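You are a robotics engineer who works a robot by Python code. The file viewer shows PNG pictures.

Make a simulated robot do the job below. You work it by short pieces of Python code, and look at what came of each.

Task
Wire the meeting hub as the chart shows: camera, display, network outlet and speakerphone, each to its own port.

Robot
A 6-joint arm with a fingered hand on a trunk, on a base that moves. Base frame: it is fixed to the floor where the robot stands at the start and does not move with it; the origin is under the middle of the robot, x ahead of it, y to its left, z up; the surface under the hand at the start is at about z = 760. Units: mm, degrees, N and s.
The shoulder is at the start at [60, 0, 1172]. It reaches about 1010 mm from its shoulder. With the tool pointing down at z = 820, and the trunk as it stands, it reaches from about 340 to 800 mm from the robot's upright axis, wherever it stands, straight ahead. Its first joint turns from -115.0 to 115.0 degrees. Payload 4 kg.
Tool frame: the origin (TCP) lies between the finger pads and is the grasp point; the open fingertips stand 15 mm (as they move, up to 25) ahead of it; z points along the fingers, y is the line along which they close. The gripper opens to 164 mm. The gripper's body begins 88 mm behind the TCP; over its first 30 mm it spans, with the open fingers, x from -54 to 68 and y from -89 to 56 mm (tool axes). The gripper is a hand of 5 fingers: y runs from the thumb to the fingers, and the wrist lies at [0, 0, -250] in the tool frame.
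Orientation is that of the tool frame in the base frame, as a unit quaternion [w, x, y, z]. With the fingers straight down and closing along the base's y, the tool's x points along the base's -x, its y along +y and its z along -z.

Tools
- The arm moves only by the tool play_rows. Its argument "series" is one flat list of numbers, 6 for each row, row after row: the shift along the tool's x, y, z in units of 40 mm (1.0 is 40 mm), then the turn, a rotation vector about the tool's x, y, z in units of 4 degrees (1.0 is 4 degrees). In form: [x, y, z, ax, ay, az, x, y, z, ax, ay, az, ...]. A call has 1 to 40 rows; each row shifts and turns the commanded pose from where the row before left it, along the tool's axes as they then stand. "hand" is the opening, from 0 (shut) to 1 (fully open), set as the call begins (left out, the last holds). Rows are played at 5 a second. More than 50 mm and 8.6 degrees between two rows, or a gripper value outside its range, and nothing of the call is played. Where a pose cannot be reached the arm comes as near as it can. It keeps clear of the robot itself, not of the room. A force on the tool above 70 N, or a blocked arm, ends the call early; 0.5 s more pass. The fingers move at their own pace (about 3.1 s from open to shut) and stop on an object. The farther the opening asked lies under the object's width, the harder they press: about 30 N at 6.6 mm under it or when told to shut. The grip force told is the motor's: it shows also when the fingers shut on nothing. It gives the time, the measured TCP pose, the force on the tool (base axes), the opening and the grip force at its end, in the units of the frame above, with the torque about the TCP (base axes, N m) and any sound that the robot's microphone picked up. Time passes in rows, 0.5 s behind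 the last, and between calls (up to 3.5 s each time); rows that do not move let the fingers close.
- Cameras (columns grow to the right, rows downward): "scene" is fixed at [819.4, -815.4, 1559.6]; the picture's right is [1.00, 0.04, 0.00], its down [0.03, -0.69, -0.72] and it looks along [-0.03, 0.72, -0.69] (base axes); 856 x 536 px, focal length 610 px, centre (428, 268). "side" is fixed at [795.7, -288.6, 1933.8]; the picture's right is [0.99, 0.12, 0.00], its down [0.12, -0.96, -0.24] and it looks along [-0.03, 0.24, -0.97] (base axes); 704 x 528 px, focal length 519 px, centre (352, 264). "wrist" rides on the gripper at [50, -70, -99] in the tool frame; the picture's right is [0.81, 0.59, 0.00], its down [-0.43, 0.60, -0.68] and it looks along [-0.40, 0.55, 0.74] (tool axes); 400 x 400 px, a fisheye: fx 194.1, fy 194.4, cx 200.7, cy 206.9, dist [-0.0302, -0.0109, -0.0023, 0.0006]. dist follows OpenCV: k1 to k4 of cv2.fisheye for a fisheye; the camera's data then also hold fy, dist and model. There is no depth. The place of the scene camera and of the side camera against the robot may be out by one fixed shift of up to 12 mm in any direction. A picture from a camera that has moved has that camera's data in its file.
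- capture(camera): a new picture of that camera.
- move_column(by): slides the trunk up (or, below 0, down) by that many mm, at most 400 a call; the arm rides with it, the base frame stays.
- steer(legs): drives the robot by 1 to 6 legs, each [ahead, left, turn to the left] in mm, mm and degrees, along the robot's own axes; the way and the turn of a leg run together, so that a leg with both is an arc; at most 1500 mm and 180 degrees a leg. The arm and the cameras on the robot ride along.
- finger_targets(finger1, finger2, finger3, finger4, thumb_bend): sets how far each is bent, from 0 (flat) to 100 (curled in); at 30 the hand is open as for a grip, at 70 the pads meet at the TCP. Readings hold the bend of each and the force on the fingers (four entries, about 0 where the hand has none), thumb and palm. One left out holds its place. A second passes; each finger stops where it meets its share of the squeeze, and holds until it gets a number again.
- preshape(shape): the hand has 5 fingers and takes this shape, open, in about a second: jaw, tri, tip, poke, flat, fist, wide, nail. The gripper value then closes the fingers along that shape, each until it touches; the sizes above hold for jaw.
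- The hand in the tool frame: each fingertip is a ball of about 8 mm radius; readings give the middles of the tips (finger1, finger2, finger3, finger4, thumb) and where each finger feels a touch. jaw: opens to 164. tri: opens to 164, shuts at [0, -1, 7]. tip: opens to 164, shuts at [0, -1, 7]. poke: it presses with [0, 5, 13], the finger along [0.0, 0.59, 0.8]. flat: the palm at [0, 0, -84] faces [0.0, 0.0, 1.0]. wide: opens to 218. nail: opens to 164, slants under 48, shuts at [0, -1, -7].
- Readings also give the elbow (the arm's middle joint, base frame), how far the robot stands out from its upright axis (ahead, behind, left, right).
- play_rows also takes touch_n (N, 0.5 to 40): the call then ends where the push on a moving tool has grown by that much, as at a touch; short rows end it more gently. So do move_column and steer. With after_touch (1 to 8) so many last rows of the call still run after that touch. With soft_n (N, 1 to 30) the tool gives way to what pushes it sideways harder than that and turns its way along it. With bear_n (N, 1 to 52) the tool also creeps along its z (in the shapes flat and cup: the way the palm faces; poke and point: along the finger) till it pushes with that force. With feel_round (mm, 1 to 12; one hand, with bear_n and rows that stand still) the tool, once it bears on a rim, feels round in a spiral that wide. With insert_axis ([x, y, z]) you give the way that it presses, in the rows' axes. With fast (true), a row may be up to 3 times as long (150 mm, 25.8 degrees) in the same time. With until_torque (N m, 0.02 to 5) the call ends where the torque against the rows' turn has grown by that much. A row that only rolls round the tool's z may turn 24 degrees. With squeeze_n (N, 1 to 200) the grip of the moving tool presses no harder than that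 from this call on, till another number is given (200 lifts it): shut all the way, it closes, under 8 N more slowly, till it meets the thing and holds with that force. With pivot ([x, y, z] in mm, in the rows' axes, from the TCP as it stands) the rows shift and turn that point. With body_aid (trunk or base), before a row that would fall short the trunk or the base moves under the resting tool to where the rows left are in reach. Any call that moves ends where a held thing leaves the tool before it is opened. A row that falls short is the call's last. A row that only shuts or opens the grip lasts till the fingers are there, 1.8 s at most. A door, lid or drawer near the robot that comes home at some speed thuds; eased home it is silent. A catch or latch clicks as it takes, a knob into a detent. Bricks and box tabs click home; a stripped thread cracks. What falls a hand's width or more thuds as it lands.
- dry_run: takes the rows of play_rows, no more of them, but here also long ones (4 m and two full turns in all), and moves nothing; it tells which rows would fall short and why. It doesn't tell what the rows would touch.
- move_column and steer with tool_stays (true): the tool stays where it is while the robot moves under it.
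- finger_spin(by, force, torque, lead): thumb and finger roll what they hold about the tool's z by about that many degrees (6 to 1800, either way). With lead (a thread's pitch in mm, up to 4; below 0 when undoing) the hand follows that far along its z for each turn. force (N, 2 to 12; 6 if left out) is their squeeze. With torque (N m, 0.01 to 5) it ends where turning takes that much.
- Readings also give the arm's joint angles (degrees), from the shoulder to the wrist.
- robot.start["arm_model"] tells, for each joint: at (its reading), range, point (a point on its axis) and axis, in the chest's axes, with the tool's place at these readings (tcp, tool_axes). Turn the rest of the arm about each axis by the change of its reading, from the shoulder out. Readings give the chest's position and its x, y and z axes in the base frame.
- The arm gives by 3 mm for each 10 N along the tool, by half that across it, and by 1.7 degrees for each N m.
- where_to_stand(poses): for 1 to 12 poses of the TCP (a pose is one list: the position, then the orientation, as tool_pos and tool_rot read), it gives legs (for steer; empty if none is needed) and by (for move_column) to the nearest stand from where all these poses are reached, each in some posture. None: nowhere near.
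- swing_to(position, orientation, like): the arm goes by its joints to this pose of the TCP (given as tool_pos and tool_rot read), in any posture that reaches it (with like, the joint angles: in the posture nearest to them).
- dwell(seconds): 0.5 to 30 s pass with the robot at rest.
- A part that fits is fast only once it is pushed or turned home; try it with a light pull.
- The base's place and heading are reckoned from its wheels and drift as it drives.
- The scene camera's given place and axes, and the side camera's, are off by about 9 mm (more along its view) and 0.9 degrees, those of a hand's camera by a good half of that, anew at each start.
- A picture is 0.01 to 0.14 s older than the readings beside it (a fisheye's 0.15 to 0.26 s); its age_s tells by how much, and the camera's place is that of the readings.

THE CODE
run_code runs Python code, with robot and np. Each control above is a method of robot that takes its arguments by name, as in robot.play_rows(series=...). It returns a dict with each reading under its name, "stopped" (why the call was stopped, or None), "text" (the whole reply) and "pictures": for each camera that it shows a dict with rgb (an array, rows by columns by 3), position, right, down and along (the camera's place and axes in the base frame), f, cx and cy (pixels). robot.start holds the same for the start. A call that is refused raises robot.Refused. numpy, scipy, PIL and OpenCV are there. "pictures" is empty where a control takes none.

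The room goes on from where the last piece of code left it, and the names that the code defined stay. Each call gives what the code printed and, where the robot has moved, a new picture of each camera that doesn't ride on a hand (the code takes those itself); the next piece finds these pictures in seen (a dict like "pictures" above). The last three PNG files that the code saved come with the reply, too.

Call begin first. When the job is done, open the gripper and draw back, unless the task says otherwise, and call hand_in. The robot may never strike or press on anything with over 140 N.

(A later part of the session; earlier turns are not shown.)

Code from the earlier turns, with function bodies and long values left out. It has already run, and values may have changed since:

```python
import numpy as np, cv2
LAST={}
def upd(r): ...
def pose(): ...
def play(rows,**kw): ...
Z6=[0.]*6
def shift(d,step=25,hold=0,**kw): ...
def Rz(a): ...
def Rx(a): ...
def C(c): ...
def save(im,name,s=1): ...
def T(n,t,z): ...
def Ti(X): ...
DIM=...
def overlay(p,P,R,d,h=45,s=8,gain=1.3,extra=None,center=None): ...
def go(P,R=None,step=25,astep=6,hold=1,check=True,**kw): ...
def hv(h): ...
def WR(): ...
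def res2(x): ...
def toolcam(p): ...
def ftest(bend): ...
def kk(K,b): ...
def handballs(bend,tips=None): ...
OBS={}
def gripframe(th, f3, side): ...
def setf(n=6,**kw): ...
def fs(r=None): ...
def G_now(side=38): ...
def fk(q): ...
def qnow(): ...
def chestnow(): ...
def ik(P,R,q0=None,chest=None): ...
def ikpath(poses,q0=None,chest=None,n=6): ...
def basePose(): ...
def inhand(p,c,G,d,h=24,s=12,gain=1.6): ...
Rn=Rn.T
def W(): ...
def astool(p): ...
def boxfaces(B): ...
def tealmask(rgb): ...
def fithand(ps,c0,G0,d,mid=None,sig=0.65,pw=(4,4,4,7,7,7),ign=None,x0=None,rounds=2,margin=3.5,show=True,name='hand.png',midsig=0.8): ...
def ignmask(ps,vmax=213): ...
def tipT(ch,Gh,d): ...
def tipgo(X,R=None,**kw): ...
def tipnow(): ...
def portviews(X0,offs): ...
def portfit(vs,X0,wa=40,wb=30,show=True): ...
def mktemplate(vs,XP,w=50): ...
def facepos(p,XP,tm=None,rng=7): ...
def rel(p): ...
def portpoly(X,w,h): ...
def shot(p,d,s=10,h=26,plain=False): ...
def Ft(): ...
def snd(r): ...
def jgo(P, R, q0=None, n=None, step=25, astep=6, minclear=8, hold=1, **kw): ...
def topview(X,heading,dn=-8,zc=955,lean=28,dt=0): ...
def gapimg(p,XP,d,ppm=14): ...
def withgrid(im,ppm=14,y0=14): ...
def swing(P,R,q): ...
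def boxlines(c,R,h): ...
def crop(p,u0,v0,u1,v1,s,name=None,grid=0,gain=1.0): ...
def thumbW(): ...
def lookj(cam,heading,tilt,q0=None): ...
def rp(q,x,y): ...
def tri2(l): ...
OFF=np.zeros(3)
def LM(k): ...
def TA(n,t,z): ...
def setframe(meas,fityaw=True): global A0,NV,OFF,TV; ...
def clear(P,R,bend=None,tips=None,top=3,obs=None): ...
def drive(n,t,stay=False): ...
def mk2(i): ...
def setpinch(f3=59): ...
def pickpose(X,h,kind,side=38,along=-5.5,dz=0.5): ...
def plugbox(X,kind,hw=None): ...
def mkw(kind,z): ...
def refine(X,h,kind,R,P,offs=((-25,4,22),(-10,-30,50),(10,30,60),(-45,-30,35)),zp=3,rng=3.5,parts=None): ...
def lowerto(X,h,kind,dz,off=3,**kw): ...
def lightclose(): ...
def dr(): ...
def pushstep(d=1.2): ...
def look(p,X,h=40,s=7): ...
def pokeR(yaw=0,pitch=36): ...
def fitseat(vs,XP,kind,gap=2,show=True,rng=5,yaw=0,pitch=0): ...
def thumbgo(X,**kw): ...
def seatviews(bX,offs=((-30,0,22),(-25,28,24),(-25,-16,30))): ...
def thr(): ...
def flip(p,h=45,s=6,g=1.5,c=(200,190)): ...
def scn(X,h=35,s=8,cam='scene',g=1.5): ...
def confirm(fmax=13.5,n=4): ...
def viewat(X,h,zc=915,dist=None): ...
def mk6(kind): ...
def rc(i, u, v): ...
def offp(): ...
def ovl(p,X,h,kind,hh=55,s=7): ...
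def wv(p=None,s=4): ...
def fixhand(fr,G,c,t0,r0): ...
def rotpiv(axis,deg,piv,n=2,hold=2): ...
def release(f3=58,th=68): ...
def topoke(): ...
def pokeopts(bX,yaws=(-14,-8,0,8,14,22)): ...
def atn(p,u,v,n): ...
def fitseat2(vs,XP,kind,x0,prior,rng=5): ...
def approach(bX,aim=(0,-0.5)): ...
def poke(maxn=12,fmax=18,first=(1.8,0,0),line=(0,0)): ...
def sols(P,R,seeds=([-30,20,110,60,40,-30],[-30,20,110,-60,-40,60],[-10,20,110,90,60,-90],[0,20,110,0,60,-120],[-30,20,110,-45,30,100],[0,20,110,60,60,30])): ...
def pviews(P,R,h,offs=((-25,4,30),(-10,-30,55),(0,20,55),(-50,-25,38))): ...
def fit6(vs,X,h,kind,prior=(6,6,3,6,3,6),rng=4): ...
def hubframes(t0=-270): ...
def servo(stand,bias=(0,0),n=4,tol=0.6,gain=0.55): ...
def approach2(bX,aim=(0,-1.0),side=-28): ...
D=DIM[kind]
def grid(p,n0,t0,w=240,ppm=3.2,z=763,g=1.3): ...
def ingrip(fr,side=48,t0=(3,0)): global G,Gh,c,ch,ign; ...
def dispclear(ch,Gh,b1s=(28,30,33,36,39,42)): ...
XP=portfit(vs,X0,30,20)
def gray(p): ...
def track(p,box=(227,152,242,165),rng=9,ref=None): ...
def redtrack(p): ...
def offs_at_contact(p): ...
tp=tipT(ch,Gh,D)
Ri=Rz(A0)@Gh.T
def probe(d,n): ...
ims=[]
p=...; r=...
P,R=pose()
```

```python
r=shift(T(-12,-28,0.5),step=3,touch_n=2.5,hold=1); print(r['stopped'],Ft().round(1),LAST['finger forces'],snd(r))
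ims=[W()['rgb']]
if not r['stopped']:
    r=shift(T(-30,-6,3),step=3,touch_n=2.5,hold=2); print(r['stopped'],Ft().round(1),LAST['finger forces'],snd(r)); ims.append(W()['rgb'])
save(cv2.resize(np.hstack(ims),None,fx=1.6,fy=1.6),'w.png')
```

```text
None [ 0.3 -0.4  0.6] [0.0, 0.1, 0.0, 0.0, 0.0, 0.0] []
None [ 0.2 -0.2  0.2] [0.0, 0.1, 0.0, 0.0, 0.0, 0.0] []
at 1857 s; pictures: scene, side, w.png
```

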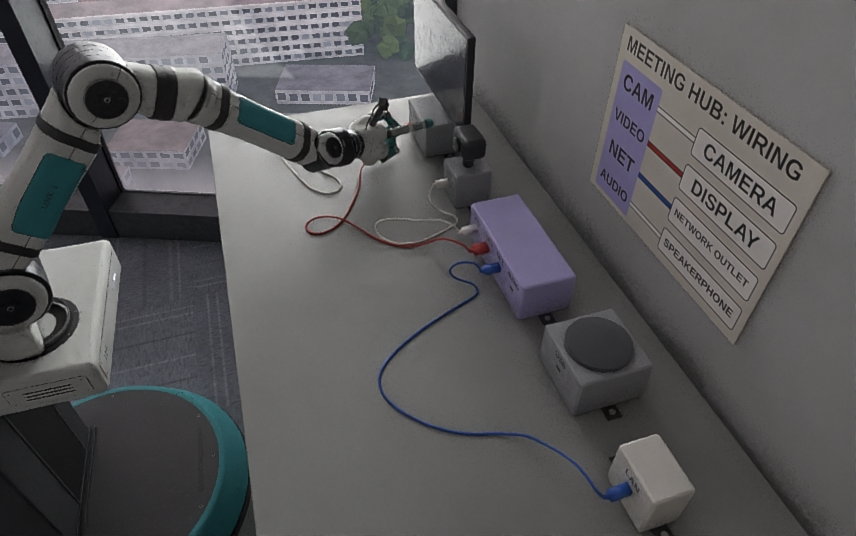

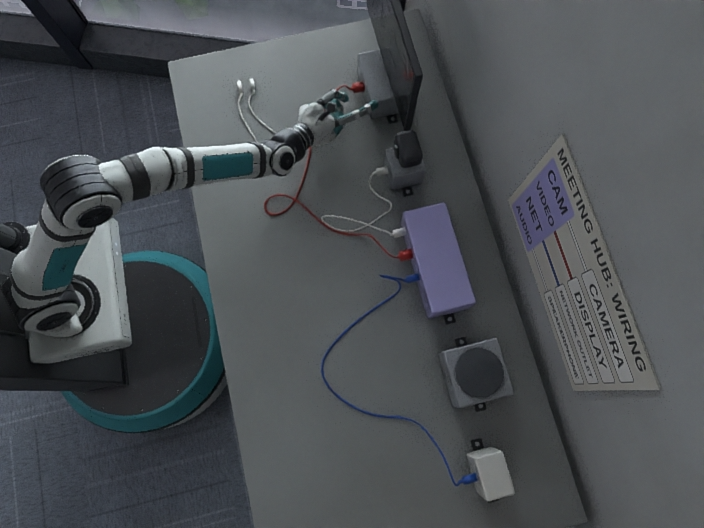

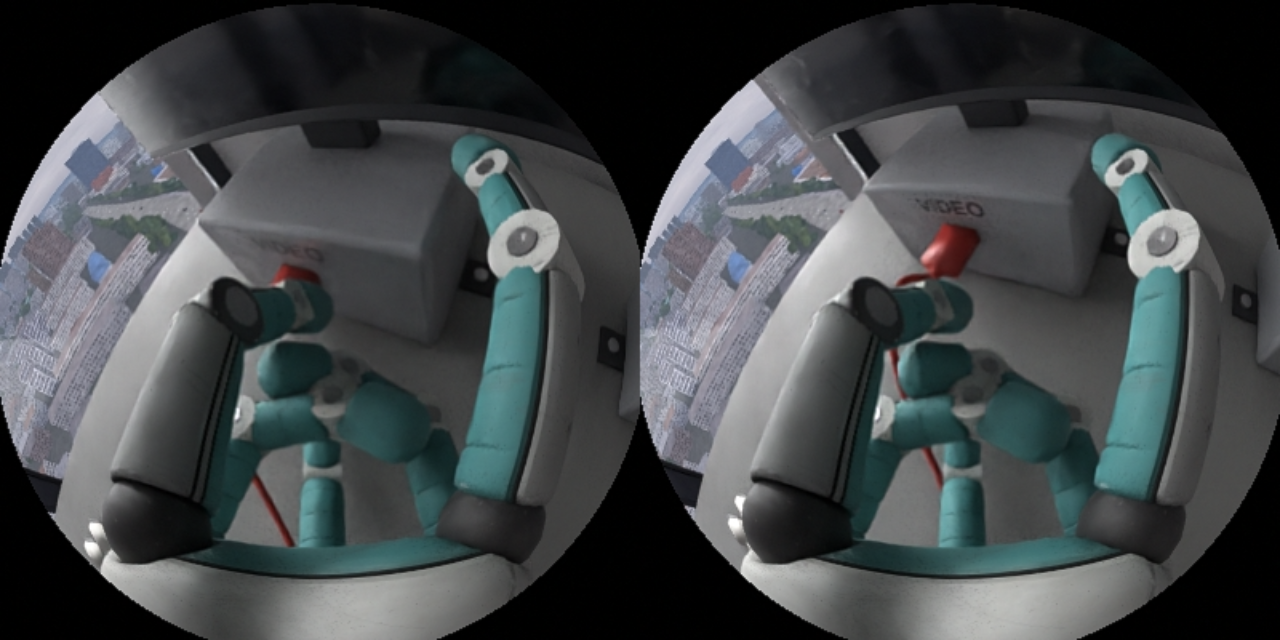

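```python
OBS['dispplug']=(812,853,157,179,795,815)
vs2=[W()]
r=shift(T(-15,-4,25),step=5,touch_n=2.5,hold=4); print(r['stopped'],Ft().round(1)); vs2.append(W())
for o in [(-45,20,60),(-42,55,55),(-45,-50,55)]:
    P=XP+T(*o)-Ri@tp; cl=clear(P,Ri); print(cl); assert cl[0][2]>6
    go(P,Ri,step=10,hold=4,check=False); vs2.append(W())
bX=fitseat2(vs2,XP,'red',[1,0,0,0,0],[3,3,3,6,5])
```

```text
None [-0.  -0.1 -0.1]
[('dispplug', 'f3tip', 43.5), ('mon', 'f1tip', 48.9), ('dispplug', 'f3mid', 61.2)]
[('mon', 'f1tip', 45.9), ('dispplug', 'f3tip', 55.5), ('dispplug', 'f2prox', 56.2)]
[('mon', 'f1tip', 48.9), ('dispplug', 'f3tip', 53.6), ('table', 'f3prox', 57.2)]
n 180 med abs 0.37 rms 0.47
gap,t,z,yaw,pitch [-0.05  0.39 -0.05  1.5  -0.07]
at 1867 s; pictures: scene, side, fit.png
```

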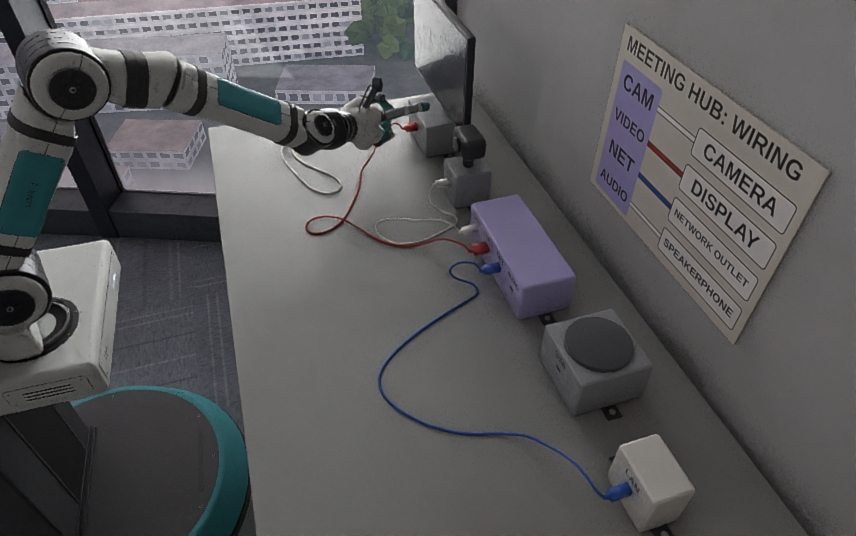

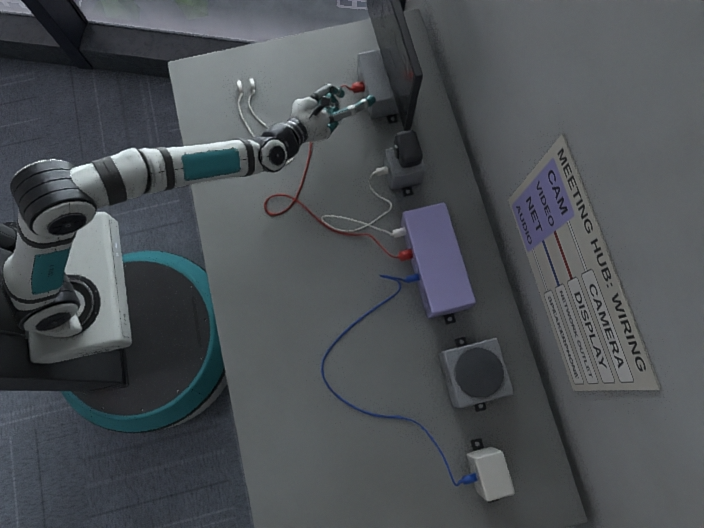

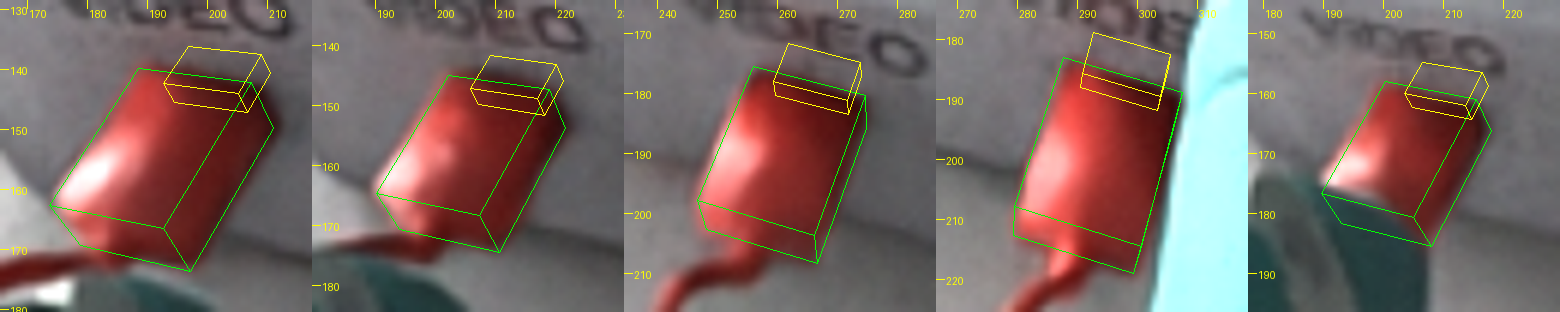

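```python
P,R=pose(); r=go(P+T(-70,-60,70),R,step=15,hold=1)
P,R=pose(); r=go(P+T(-20,-150,0),R,step=20,hold=3)
ps=C('side')
save(grid(ps,580,150,w=300,ppm=2.8,g=1.3),'g.png')
print(qnow(),basePose())
```

```text
[  4.2   7.  117.6 101.6  40.3  43.5] (array([  70. , -182.3,    0. ]), 19.7)
at 1871 s; pictures: scene, side, g.png
```

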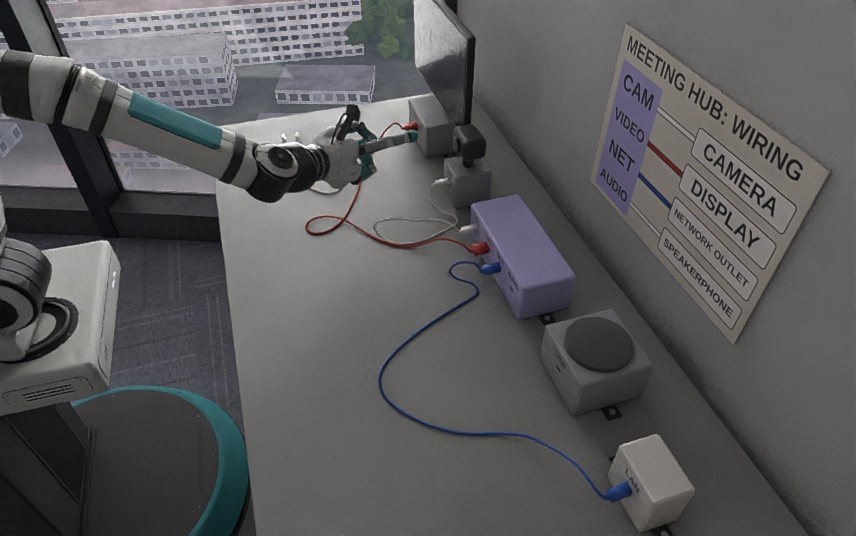

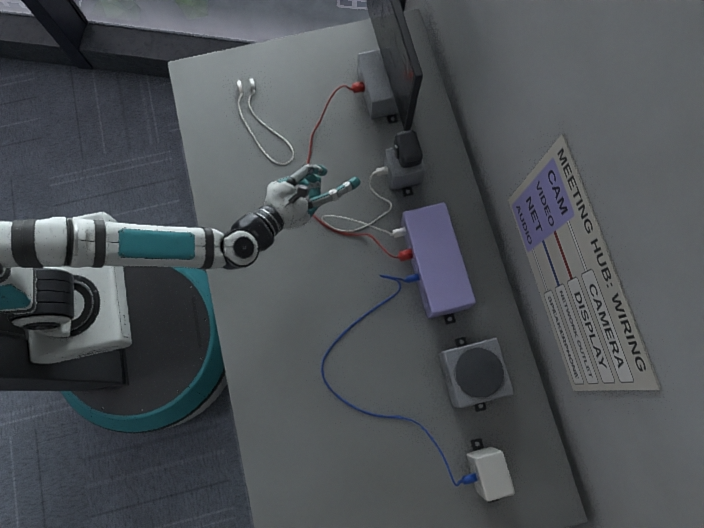

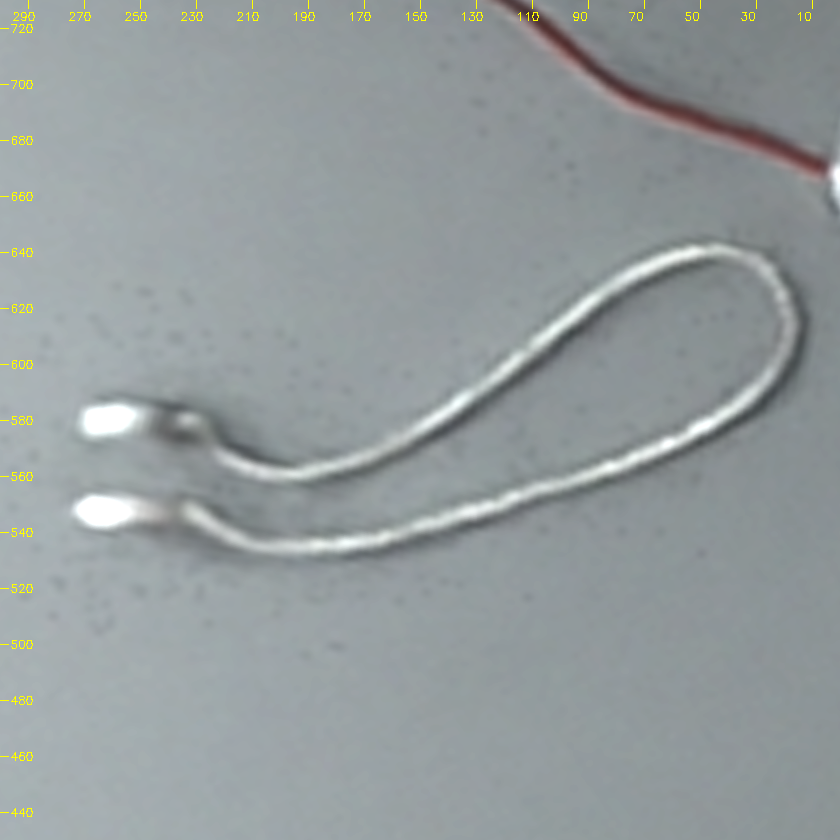

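```python
kind='white'; D=DIM[kind]
X=TA(552,265,769); h=110
play([Z6],squeeze_n=200); setf(thumb_bend=72,finger3=59); fs()
P,R=pickpose(X,h,kind,side=42)
print(sols(P,R)); print(sols(P+[0,0,100],R)); print(clear(P,R,top=5)); b=list(LAST['bend']); b[0]=0; print(clear(P,R,b,None,top=5))
```

```text
bend [31.0, 90.0, 59.0, 100.0, 73.0] f3 [-18.3  24.8   6.3] th [ 0.  -4.1  4.7] dist 34.2 skew 3 ff [0.0, 0.0, 0.0, 0.0, 0.0, 0.0] F [-0.24, -0.16, 0.13]
[([-37.0, 23.0, 108.0, 66.0, 23.0, -47.0], 39), ([-37.0, 23.0, 108.0, -114.0, -23.0, 133.0], 39)]
[([-37.0, 15.0, 103.0, 45.0, 31.0, -24.0], 33), ([-37.0, 15.0, 103.0, -135.0, -31.0, 156.0], 16)]
[('table', 'f5tip', -2.7), ('table', 'f5mid', 0.1), ('table', 'f3tip', 3.1), ('table', 'f5prox', 4.8), ('table', 'f2tip', 12.2)]
[('table', 'f5tip', -0.3), ('table', 'f5mid', 0.1), ('table', 'f3tip', 2.7), ('table', 'f5prox', 4.8), ('table', 'f2tip', 10.4)]
at 1874 s; pictures: scene, side
```

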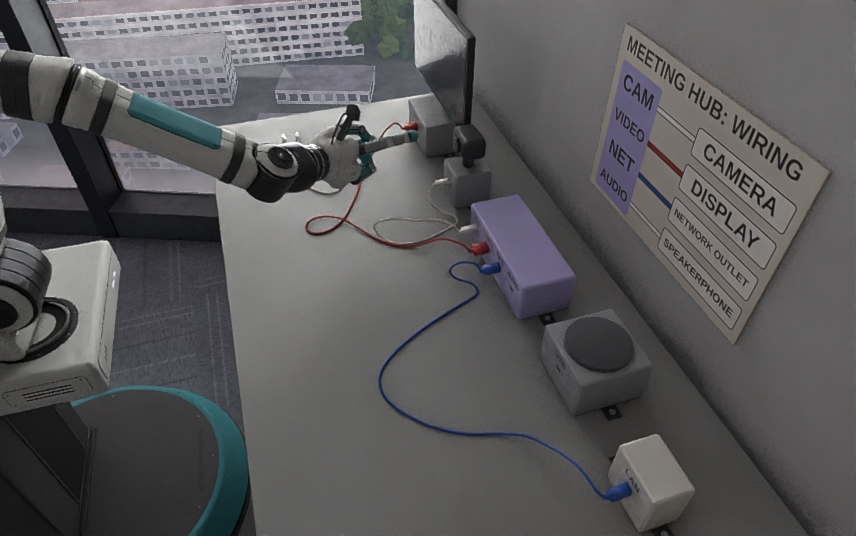

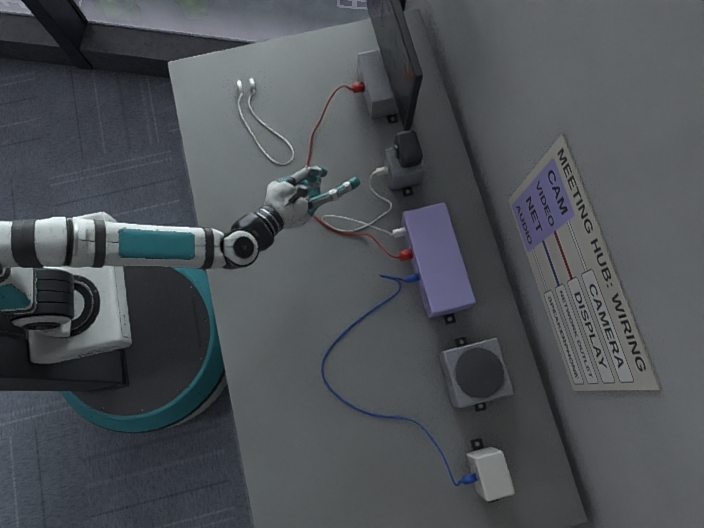

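```python
print(Ti(pose()[0])-OFF)
jgo(P+T(0,-60,150),R,q0=np.array([-37,15,103,45,31,-24.]))
r=upd(robot.preshape(shape='jaw')); play([Z6]*3,hand=1.0); setpinch(); fs()
go(P+[0,0,70],R,step=15)
vb=pviews(P,R,h); x6=fit6(vb,X,h,kind)
```

```text
[689.14 -98.78 937.7 ]
[9.0, 90.0, 59.0, 100.0, 73.0] [[108.6, -36.1, -8.9], [-9.1, -13.4, -28.2], [-16.9, 25.2, 6.4], [21.1, 5.9, -51.7], [-0.6, -2.6, 4.3]]
bend [9.0, 90.0, 59.0, 100.0, 73.0] f3 [-16.9  25.2   6.4] th [-0.6 -2.6  4.3] dist 32.3 skew 4 ff [0.0, 0.0, 0.0, 0.1, 0.1, 0.1] F [-0.04, 0.11, 0.03]
n 158 med abs 0.45 rms 0.67
[425.37 449.28 763.36 100.47   9.62   6.  ] [558.63 266.34 763.36]
at 1908 s; pictures: scene, side, fit.png
```

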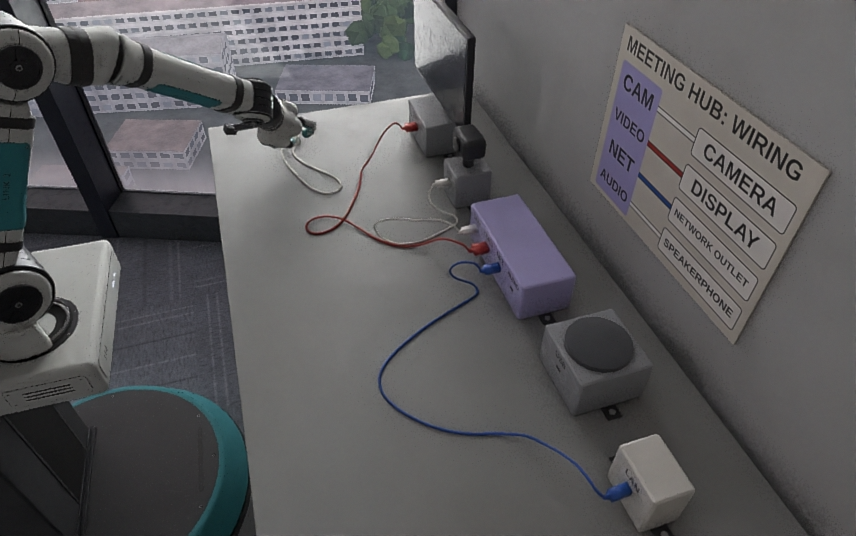

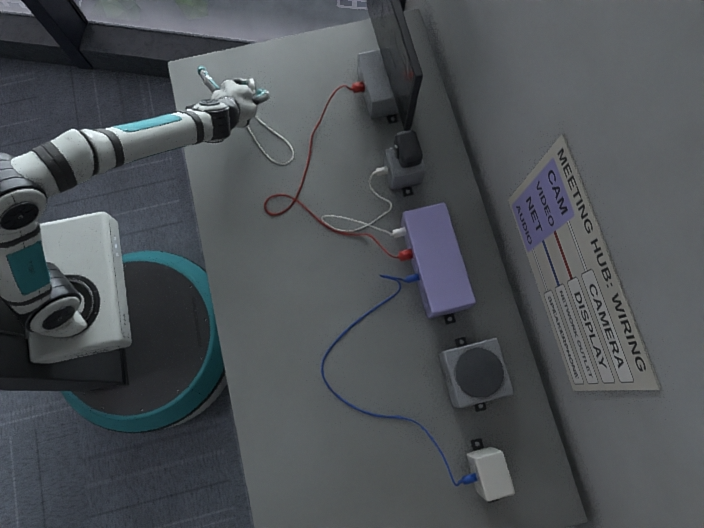

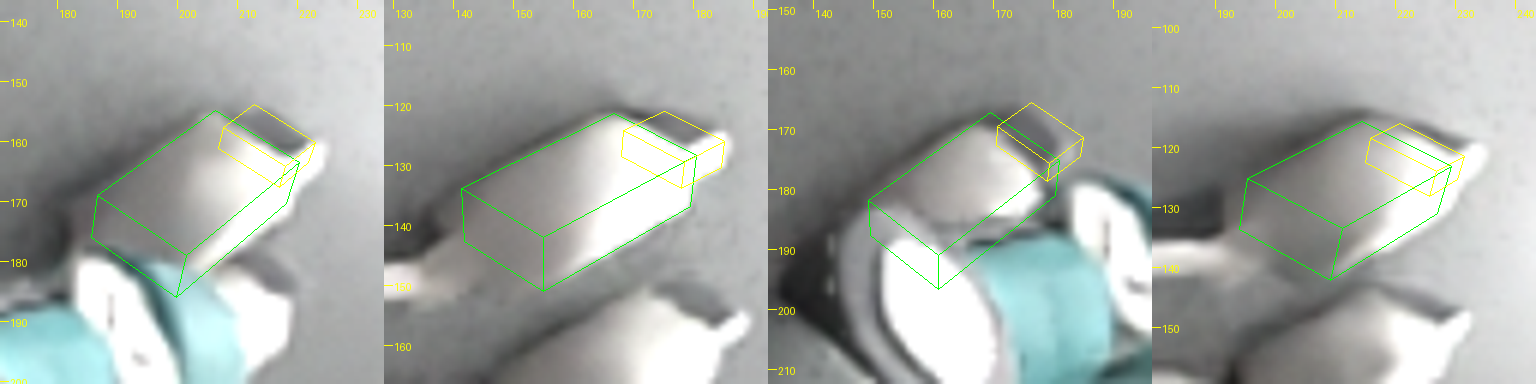

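```python
x6=fit6([vb[0],vb[1],vb[3]],TA(553,266,769),108,kind,prior=(4,4,0.2,6,0.3,1),rng=4)
save(np.hstack([overlay(q,*mk6(kind)(x6,0)[:2],None,h=45,s=5,gain=0.9) for q in vb]),'raw.png')
```

```text
n 149 med abs 0.37 rms 0.57
[424.89 445.04 765.32 108.5   -0.04   2.29] [556.69 262.55 765.32]
at 1908 s; pictures: fit.png, raw.png
```

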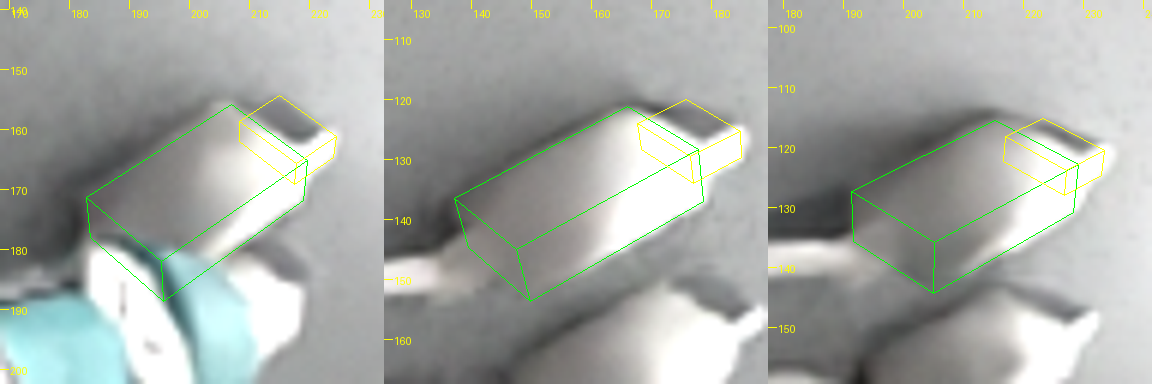

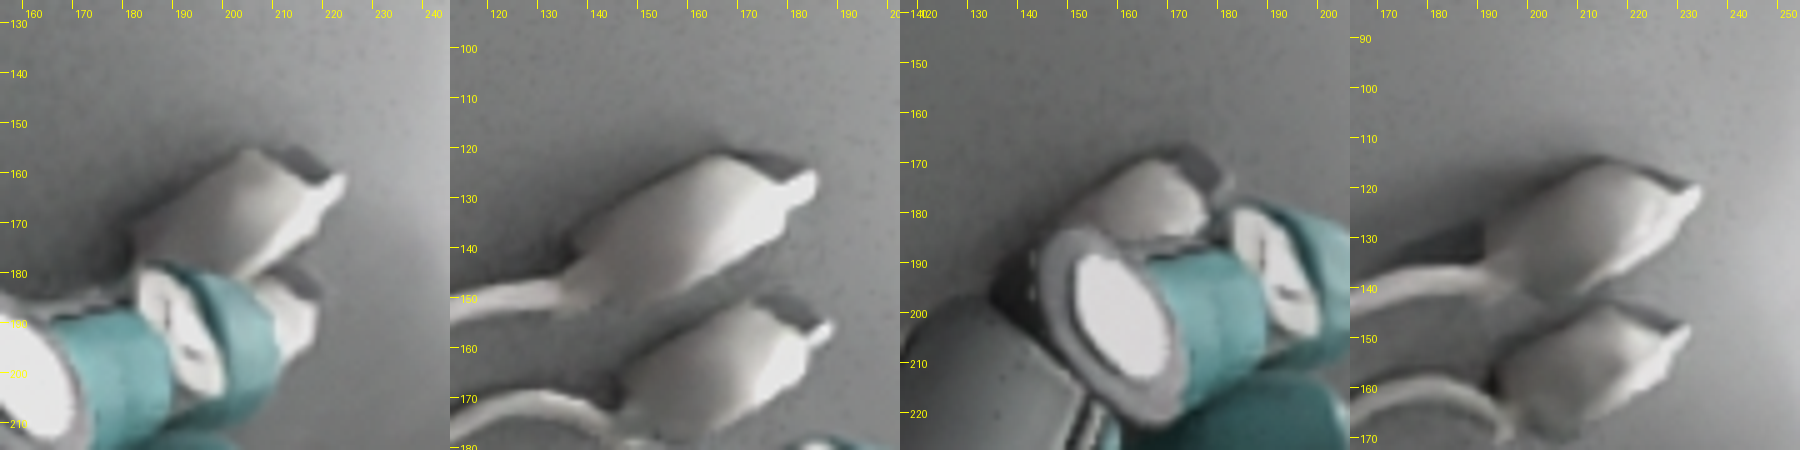

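```python
X=np.array([x6[0],x6[1],769.]); h=108.5
P,R=pickpose(X,h,kind,side=42)
vb2=[]
for o,rx in (((-20,-45,60),-25),((-20,-50,75),-45),((-30,25,45),10)):
    Rr=Rz(h)@Rx(rx)@Rz(-h)@R; Pp=P+Rz(h)@np.array(o,float)
    print(clear(Pp,Rr,top=1),ik(Pp,Rr)[0].round())
    jgo(Pp,Rr,hold=4); vb2.append(W())
save(np.hstack([overlay(q,X,Rz(h)@Rx(-90),D,h=45,s=6,gain=0.9) for q in vb2]),'raw.png')
print([ (Rz(h).T@(q['position']-X)).round() for q in vb+vb2])
```

```text
[('table', 'f5prox', 43.0)] [ -36.   17.  113.  124.   13. -119.]
[('table', 'cam', 28.3)] [ -39.   18.  120.  175.   29. -179.]
Traceback (most recent call last):
  File "code237", line 7, in <module>
    jgo(Pp,Rr,hold=4); vb2.append(W())
    ~~~^^^^^^^^^^^^^^
  File "code67", line 7, in jgo
    assert np.minimum(qb-QLO,QHI-qb).min()>1,qb
           ^^^^^^^^^^^^^^^^^^^^^^^^^^^^^^^^^
AssertionError: [ -39.04   17.76  119.52  174.54   28.56 -179.08]
at 1912 s; pictures: scene, side
```

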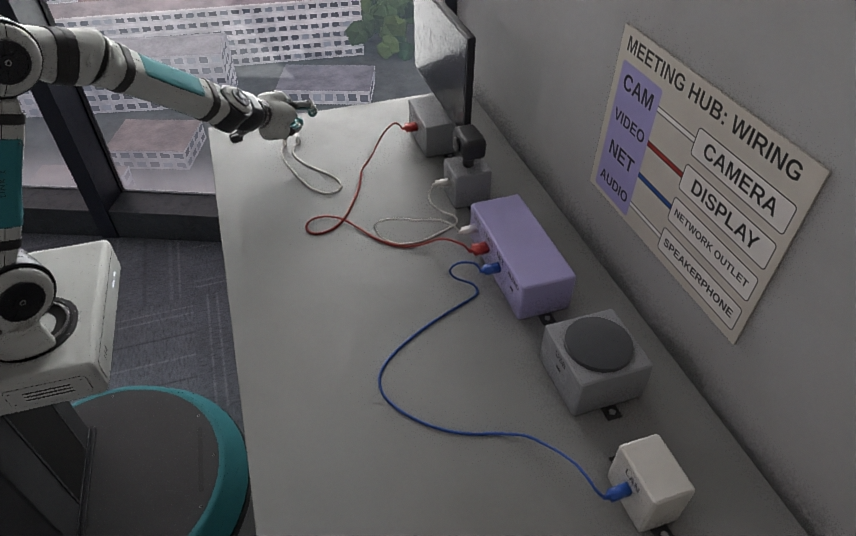

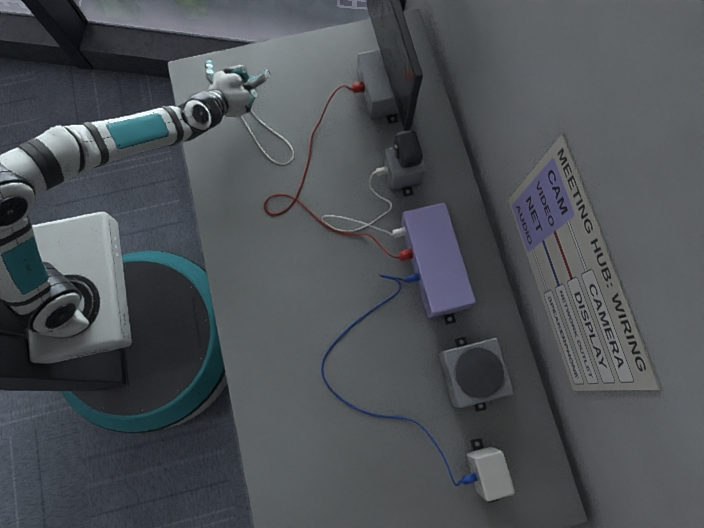

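```python
for o,rx in (((-20,-30,65),10),((-25,-30,55),35),((-25,-45,50),55)):
    Rr=Rz(h)@Rx(rx)@Rz(-h)@R; Pp=P+Rz(h)@np.array(o,float)
    print(clear(Pp,Rr,top=1),ik(Pp,Rr,np.array([-37,15,103,45,31,-24.]))[0].round())
    jgo(Pp,Rr,q0=np.array([-37,15,103,45,31,-24.]),hold=4); vb2.append(W())
save(np.hstack([overlay(q,X,Rz(h)@Rx(-90),D,h=40,s=6,gain=0.9) for q in vb2]),'raw.png')
print([ (Rz(h).T@(q['position']-X)).round() for q in vb+vb2])
```

```text
[('table', 'f5tip', 63.3)] [-31.  23.  96.  47.  40. -23.]
[('table', 'f3tip', 40.9)] [-26.  34.  81.  47.  65.  -7.]
[('table', 'f3tip', 28.0)] [-23.  48.  62.  51.  84.   6.]
Traceback (most recent call last):
  File "code238", line 4, in <module>
    jgo(Pp,Rr,q0=np.array([-37,15,103,45,31,-24.]),hold=4); vb2.append(W())
    ~~~^^^^^^^^^^^^^^^^^^^^^^^^^^^^^^^^^^^^^^^^^^^^^^^^^^^
  File "code67", line 7, in jgo
    assert np.minimum(qb-QLO,QHI-qb).min()>1,qb
           ^^^^^^^^^^^^^^^^^^^^^^^^^^^^^^^^^
AssertionError: [-23.46  47.91  62.3   50.56  84.48   6.03]
at 1918 s; pictures: scene, side
```

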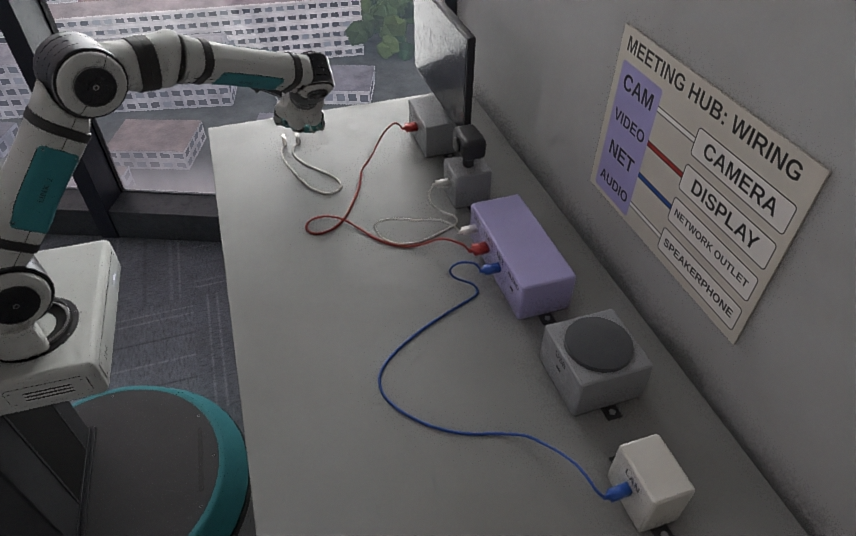

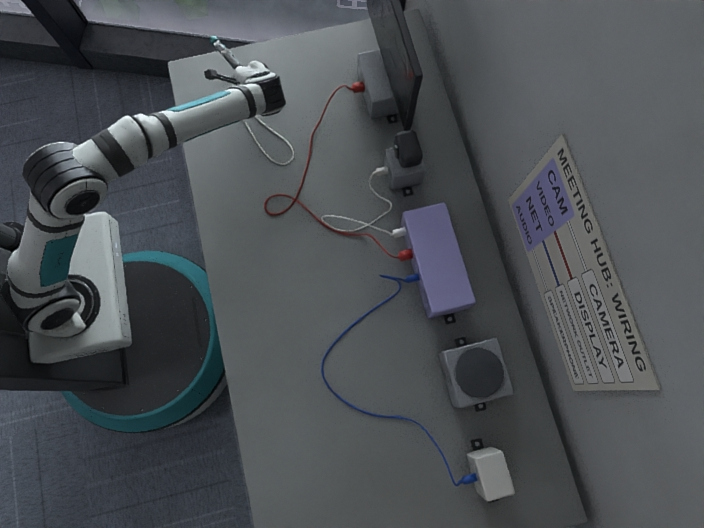

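```python
Pp,Rr=pose(); go(Pp+Rz(h)@np.array([0,-45,-10.]),Rr,hold=4); vb2.append(W())
print([ (Rz(h).T@(q['position']-X)).round() for q in vb+vb2])
x6=fit6([vb[0],vb[1],vb2[0],vb2[1],vb2[2],vb2[3]],X,h,kind,prior=(4,4,2,6,1,3),rng=4)
save(np.hstack([overlay(q,X,Rz(h)@Rx(-90),None,h=40,s=6,gain=0.9) for q in vb2]),'raw.png')
```

```text
[array([-77., 122.,  85.]), array([-58.,  87., 112.]), array([-50., 141., 111.]), array([-97.,  92.,  93.]), array([-72.,  83.,  67.]), array([-69.,  74., 138.]), array([-71.,  35., 164.]), array([-75., -10., 155.])]
n 315 med abs 0.55 rms 0.76
[422.01 441.58 767.86 108.19  -0.6   -0.97] [552.76 260.34 767.86]
at 1920 s; pictures: scene, side, raw.png
```

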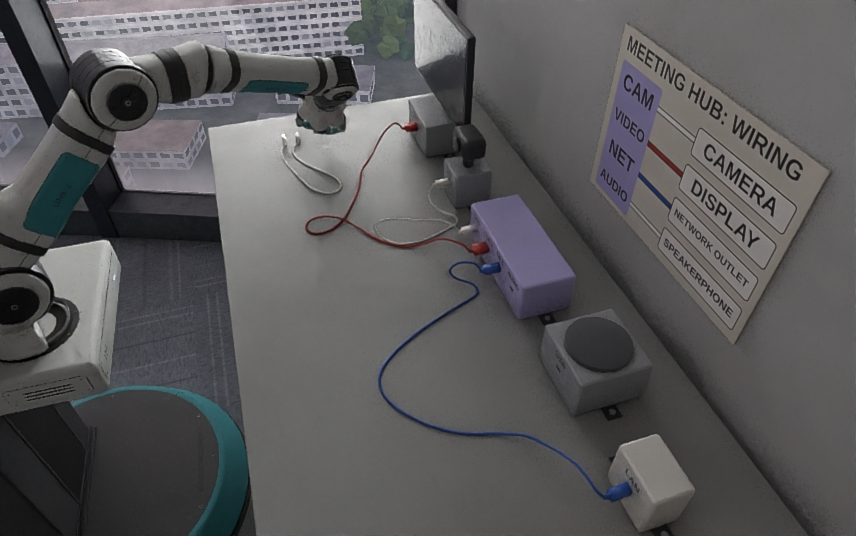

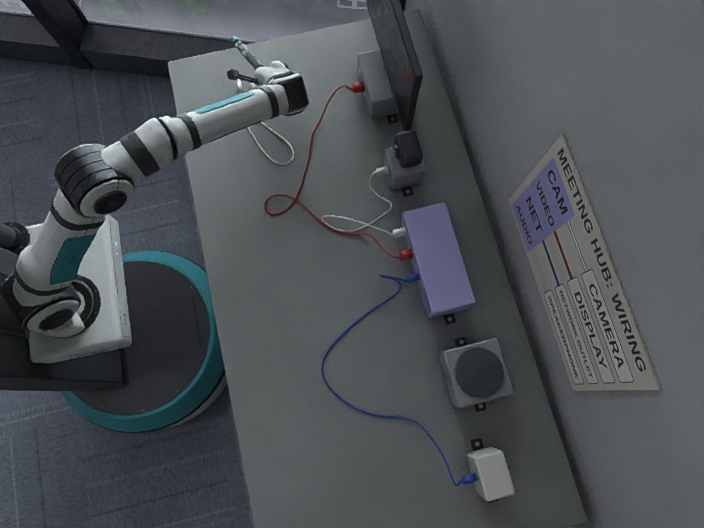

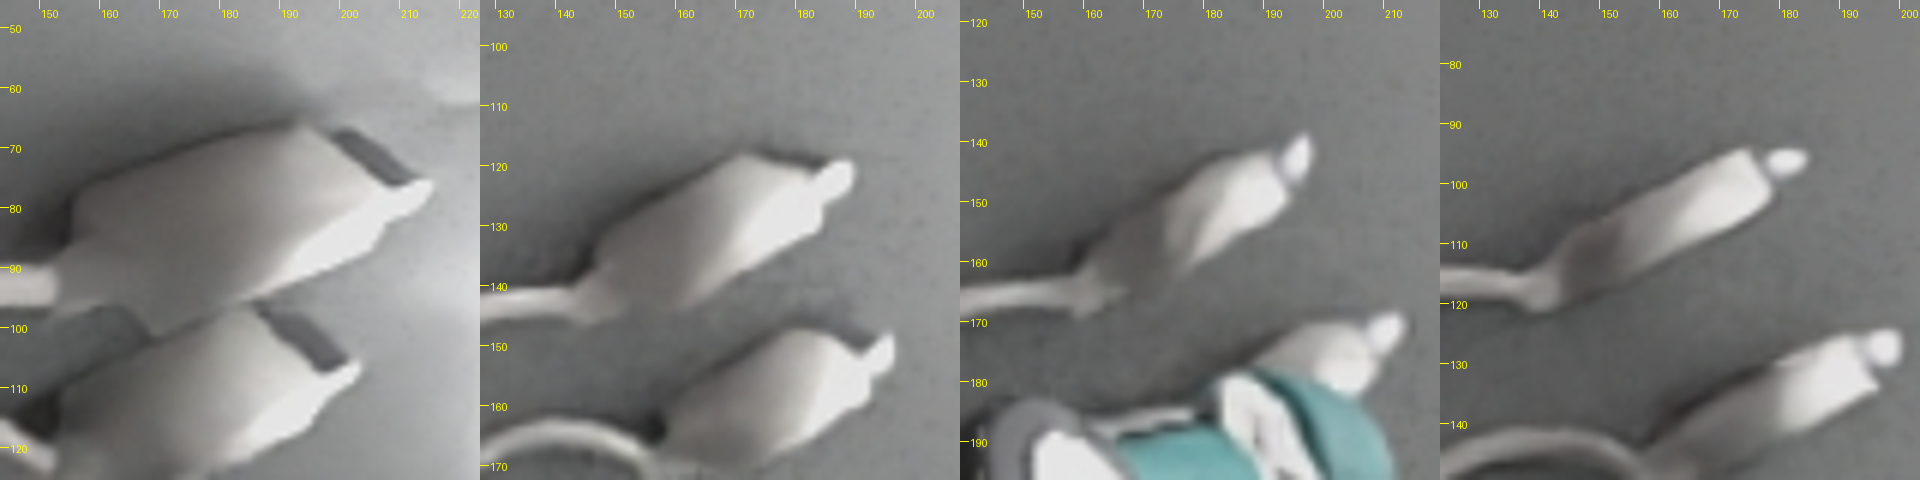

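```python
X=np.array([x6[0]-0.3,x6[1]-0.6,769.]); h=x6[3]
ims=[overlay(q,*mk6(kind)(x6,0),h=30,s=5,gain=0.95) for q in [vb[0],vb[1],vb2[0],vb2[1],vb2[2],vb2[3]]]
P,R=pickpose(X,h,kind,side=42,dz=1.3)
jgo(P+[0,0,60],R,q0=np.array([-37,15,103,45,31,-24.]),hold=2)
L=hv(h+90); go(P+L*3+[0,0,24],R,step=10,hold=4,check=False); p=W()
save(np.hstack(ims),'fit2.png'); save(ovl(p,X,h,kind),'o.png'); fs()
t=np.array(LAST['fingertips']); print('tips in plug frame at pick', [(Rz(h).T@(P+R@t[i]-X)).round(1) for i in (2,4)])
```

```text
bend [9.0, 90.0, 59.0, 100.0, 73.0] f3 [-16.9  25.2   6.4] th [-0.6 -2.6  4.3] dist 32.3 skew 4 ff [0.1, 0.0, 0.0, 0.0, 0.1, 0.1] F [-0.2, 0.0, -0.36]
tips in plug frame at pick [array([ -8.4, -21.4,   4.6]), array([-5.2, 10.3, -1.1])]
at 1924 s; pictures: scene, side, fit2.png, o.png
```

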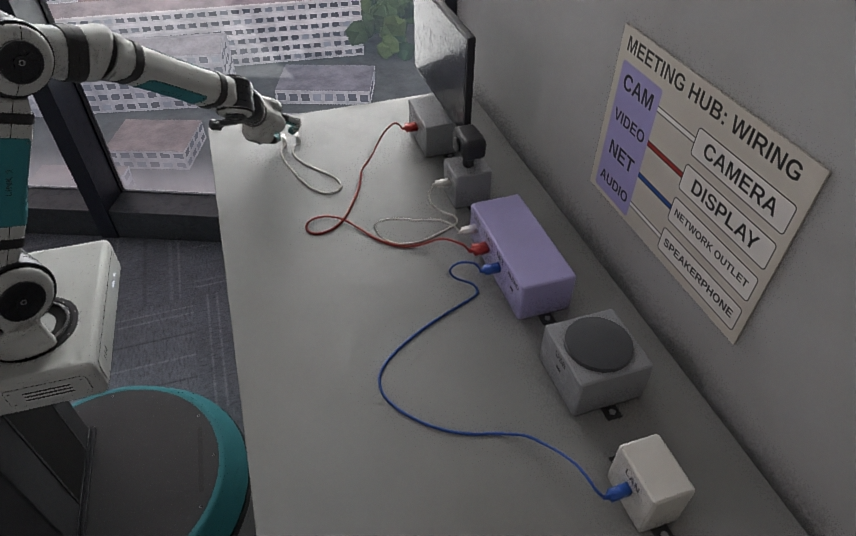

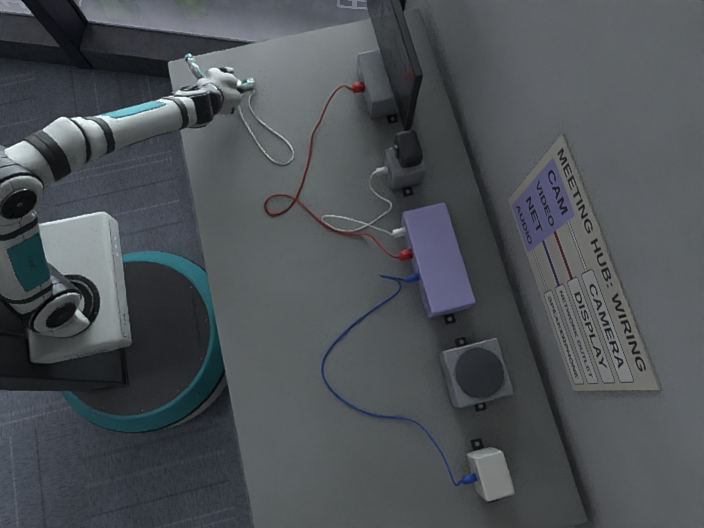

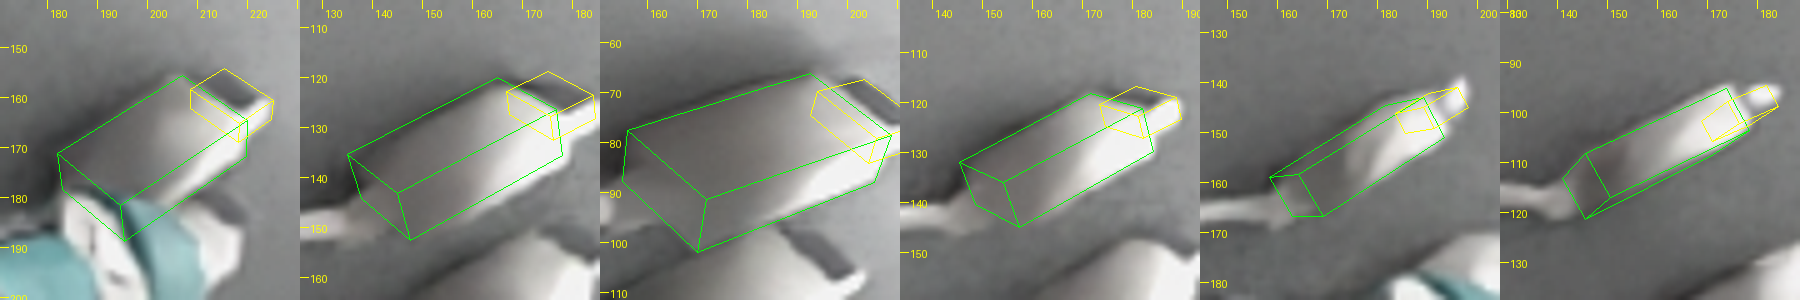

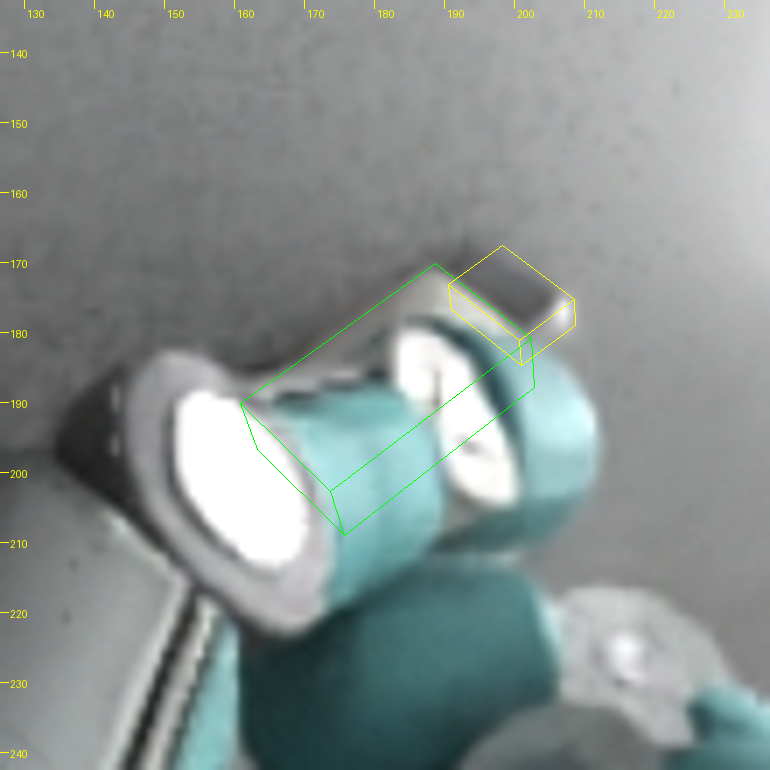

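```python
P,R=lowerto(X,h,kind,1.3,side=42,along=-5.5); play([Z6]*2); fs(); p=W(); save(ovl(p,X,h,kind),'o.png')
Pn,Rn=pose(); t=np.array(LAST['fingertips']); print([(Rz(h).T@(Pn+Rn@t[i]-X)).round(1) for i in (2,4)],LAST['touch'])
```

```text
lowered None off [0.16 2.62 0.38] [0.1, 0.1, 0.0, 0.0, 0.2, 0.0]
off [-0.62 -0.08  0.08]
bend [9.0, 90.0, 59.0, 100.0, 72.0] f3 [-16.9  25.2   6.4] th [ 0.2 -1.7  2.1] dist 32.2 skew 8 ff [0.0, 0.0, 0.0, 0.0, 0.0, 0.0] F [-0.09, -0.07, 0.14]
Traceback (most recent call last):
  File "code241", line 2, in <module>
    Pn,Rn=pose(); t=np.array(LAST['fingertips']); print([(Rz(h).T@(Pn+Rn@t[i]-X)).round(1) for i in (2,4)],LAST['touch'])
                                                                                                           ~~~~^^^^^^^^^
KeyError: 'touch'
at 1931 s; pictures: scene, side, o.png
```

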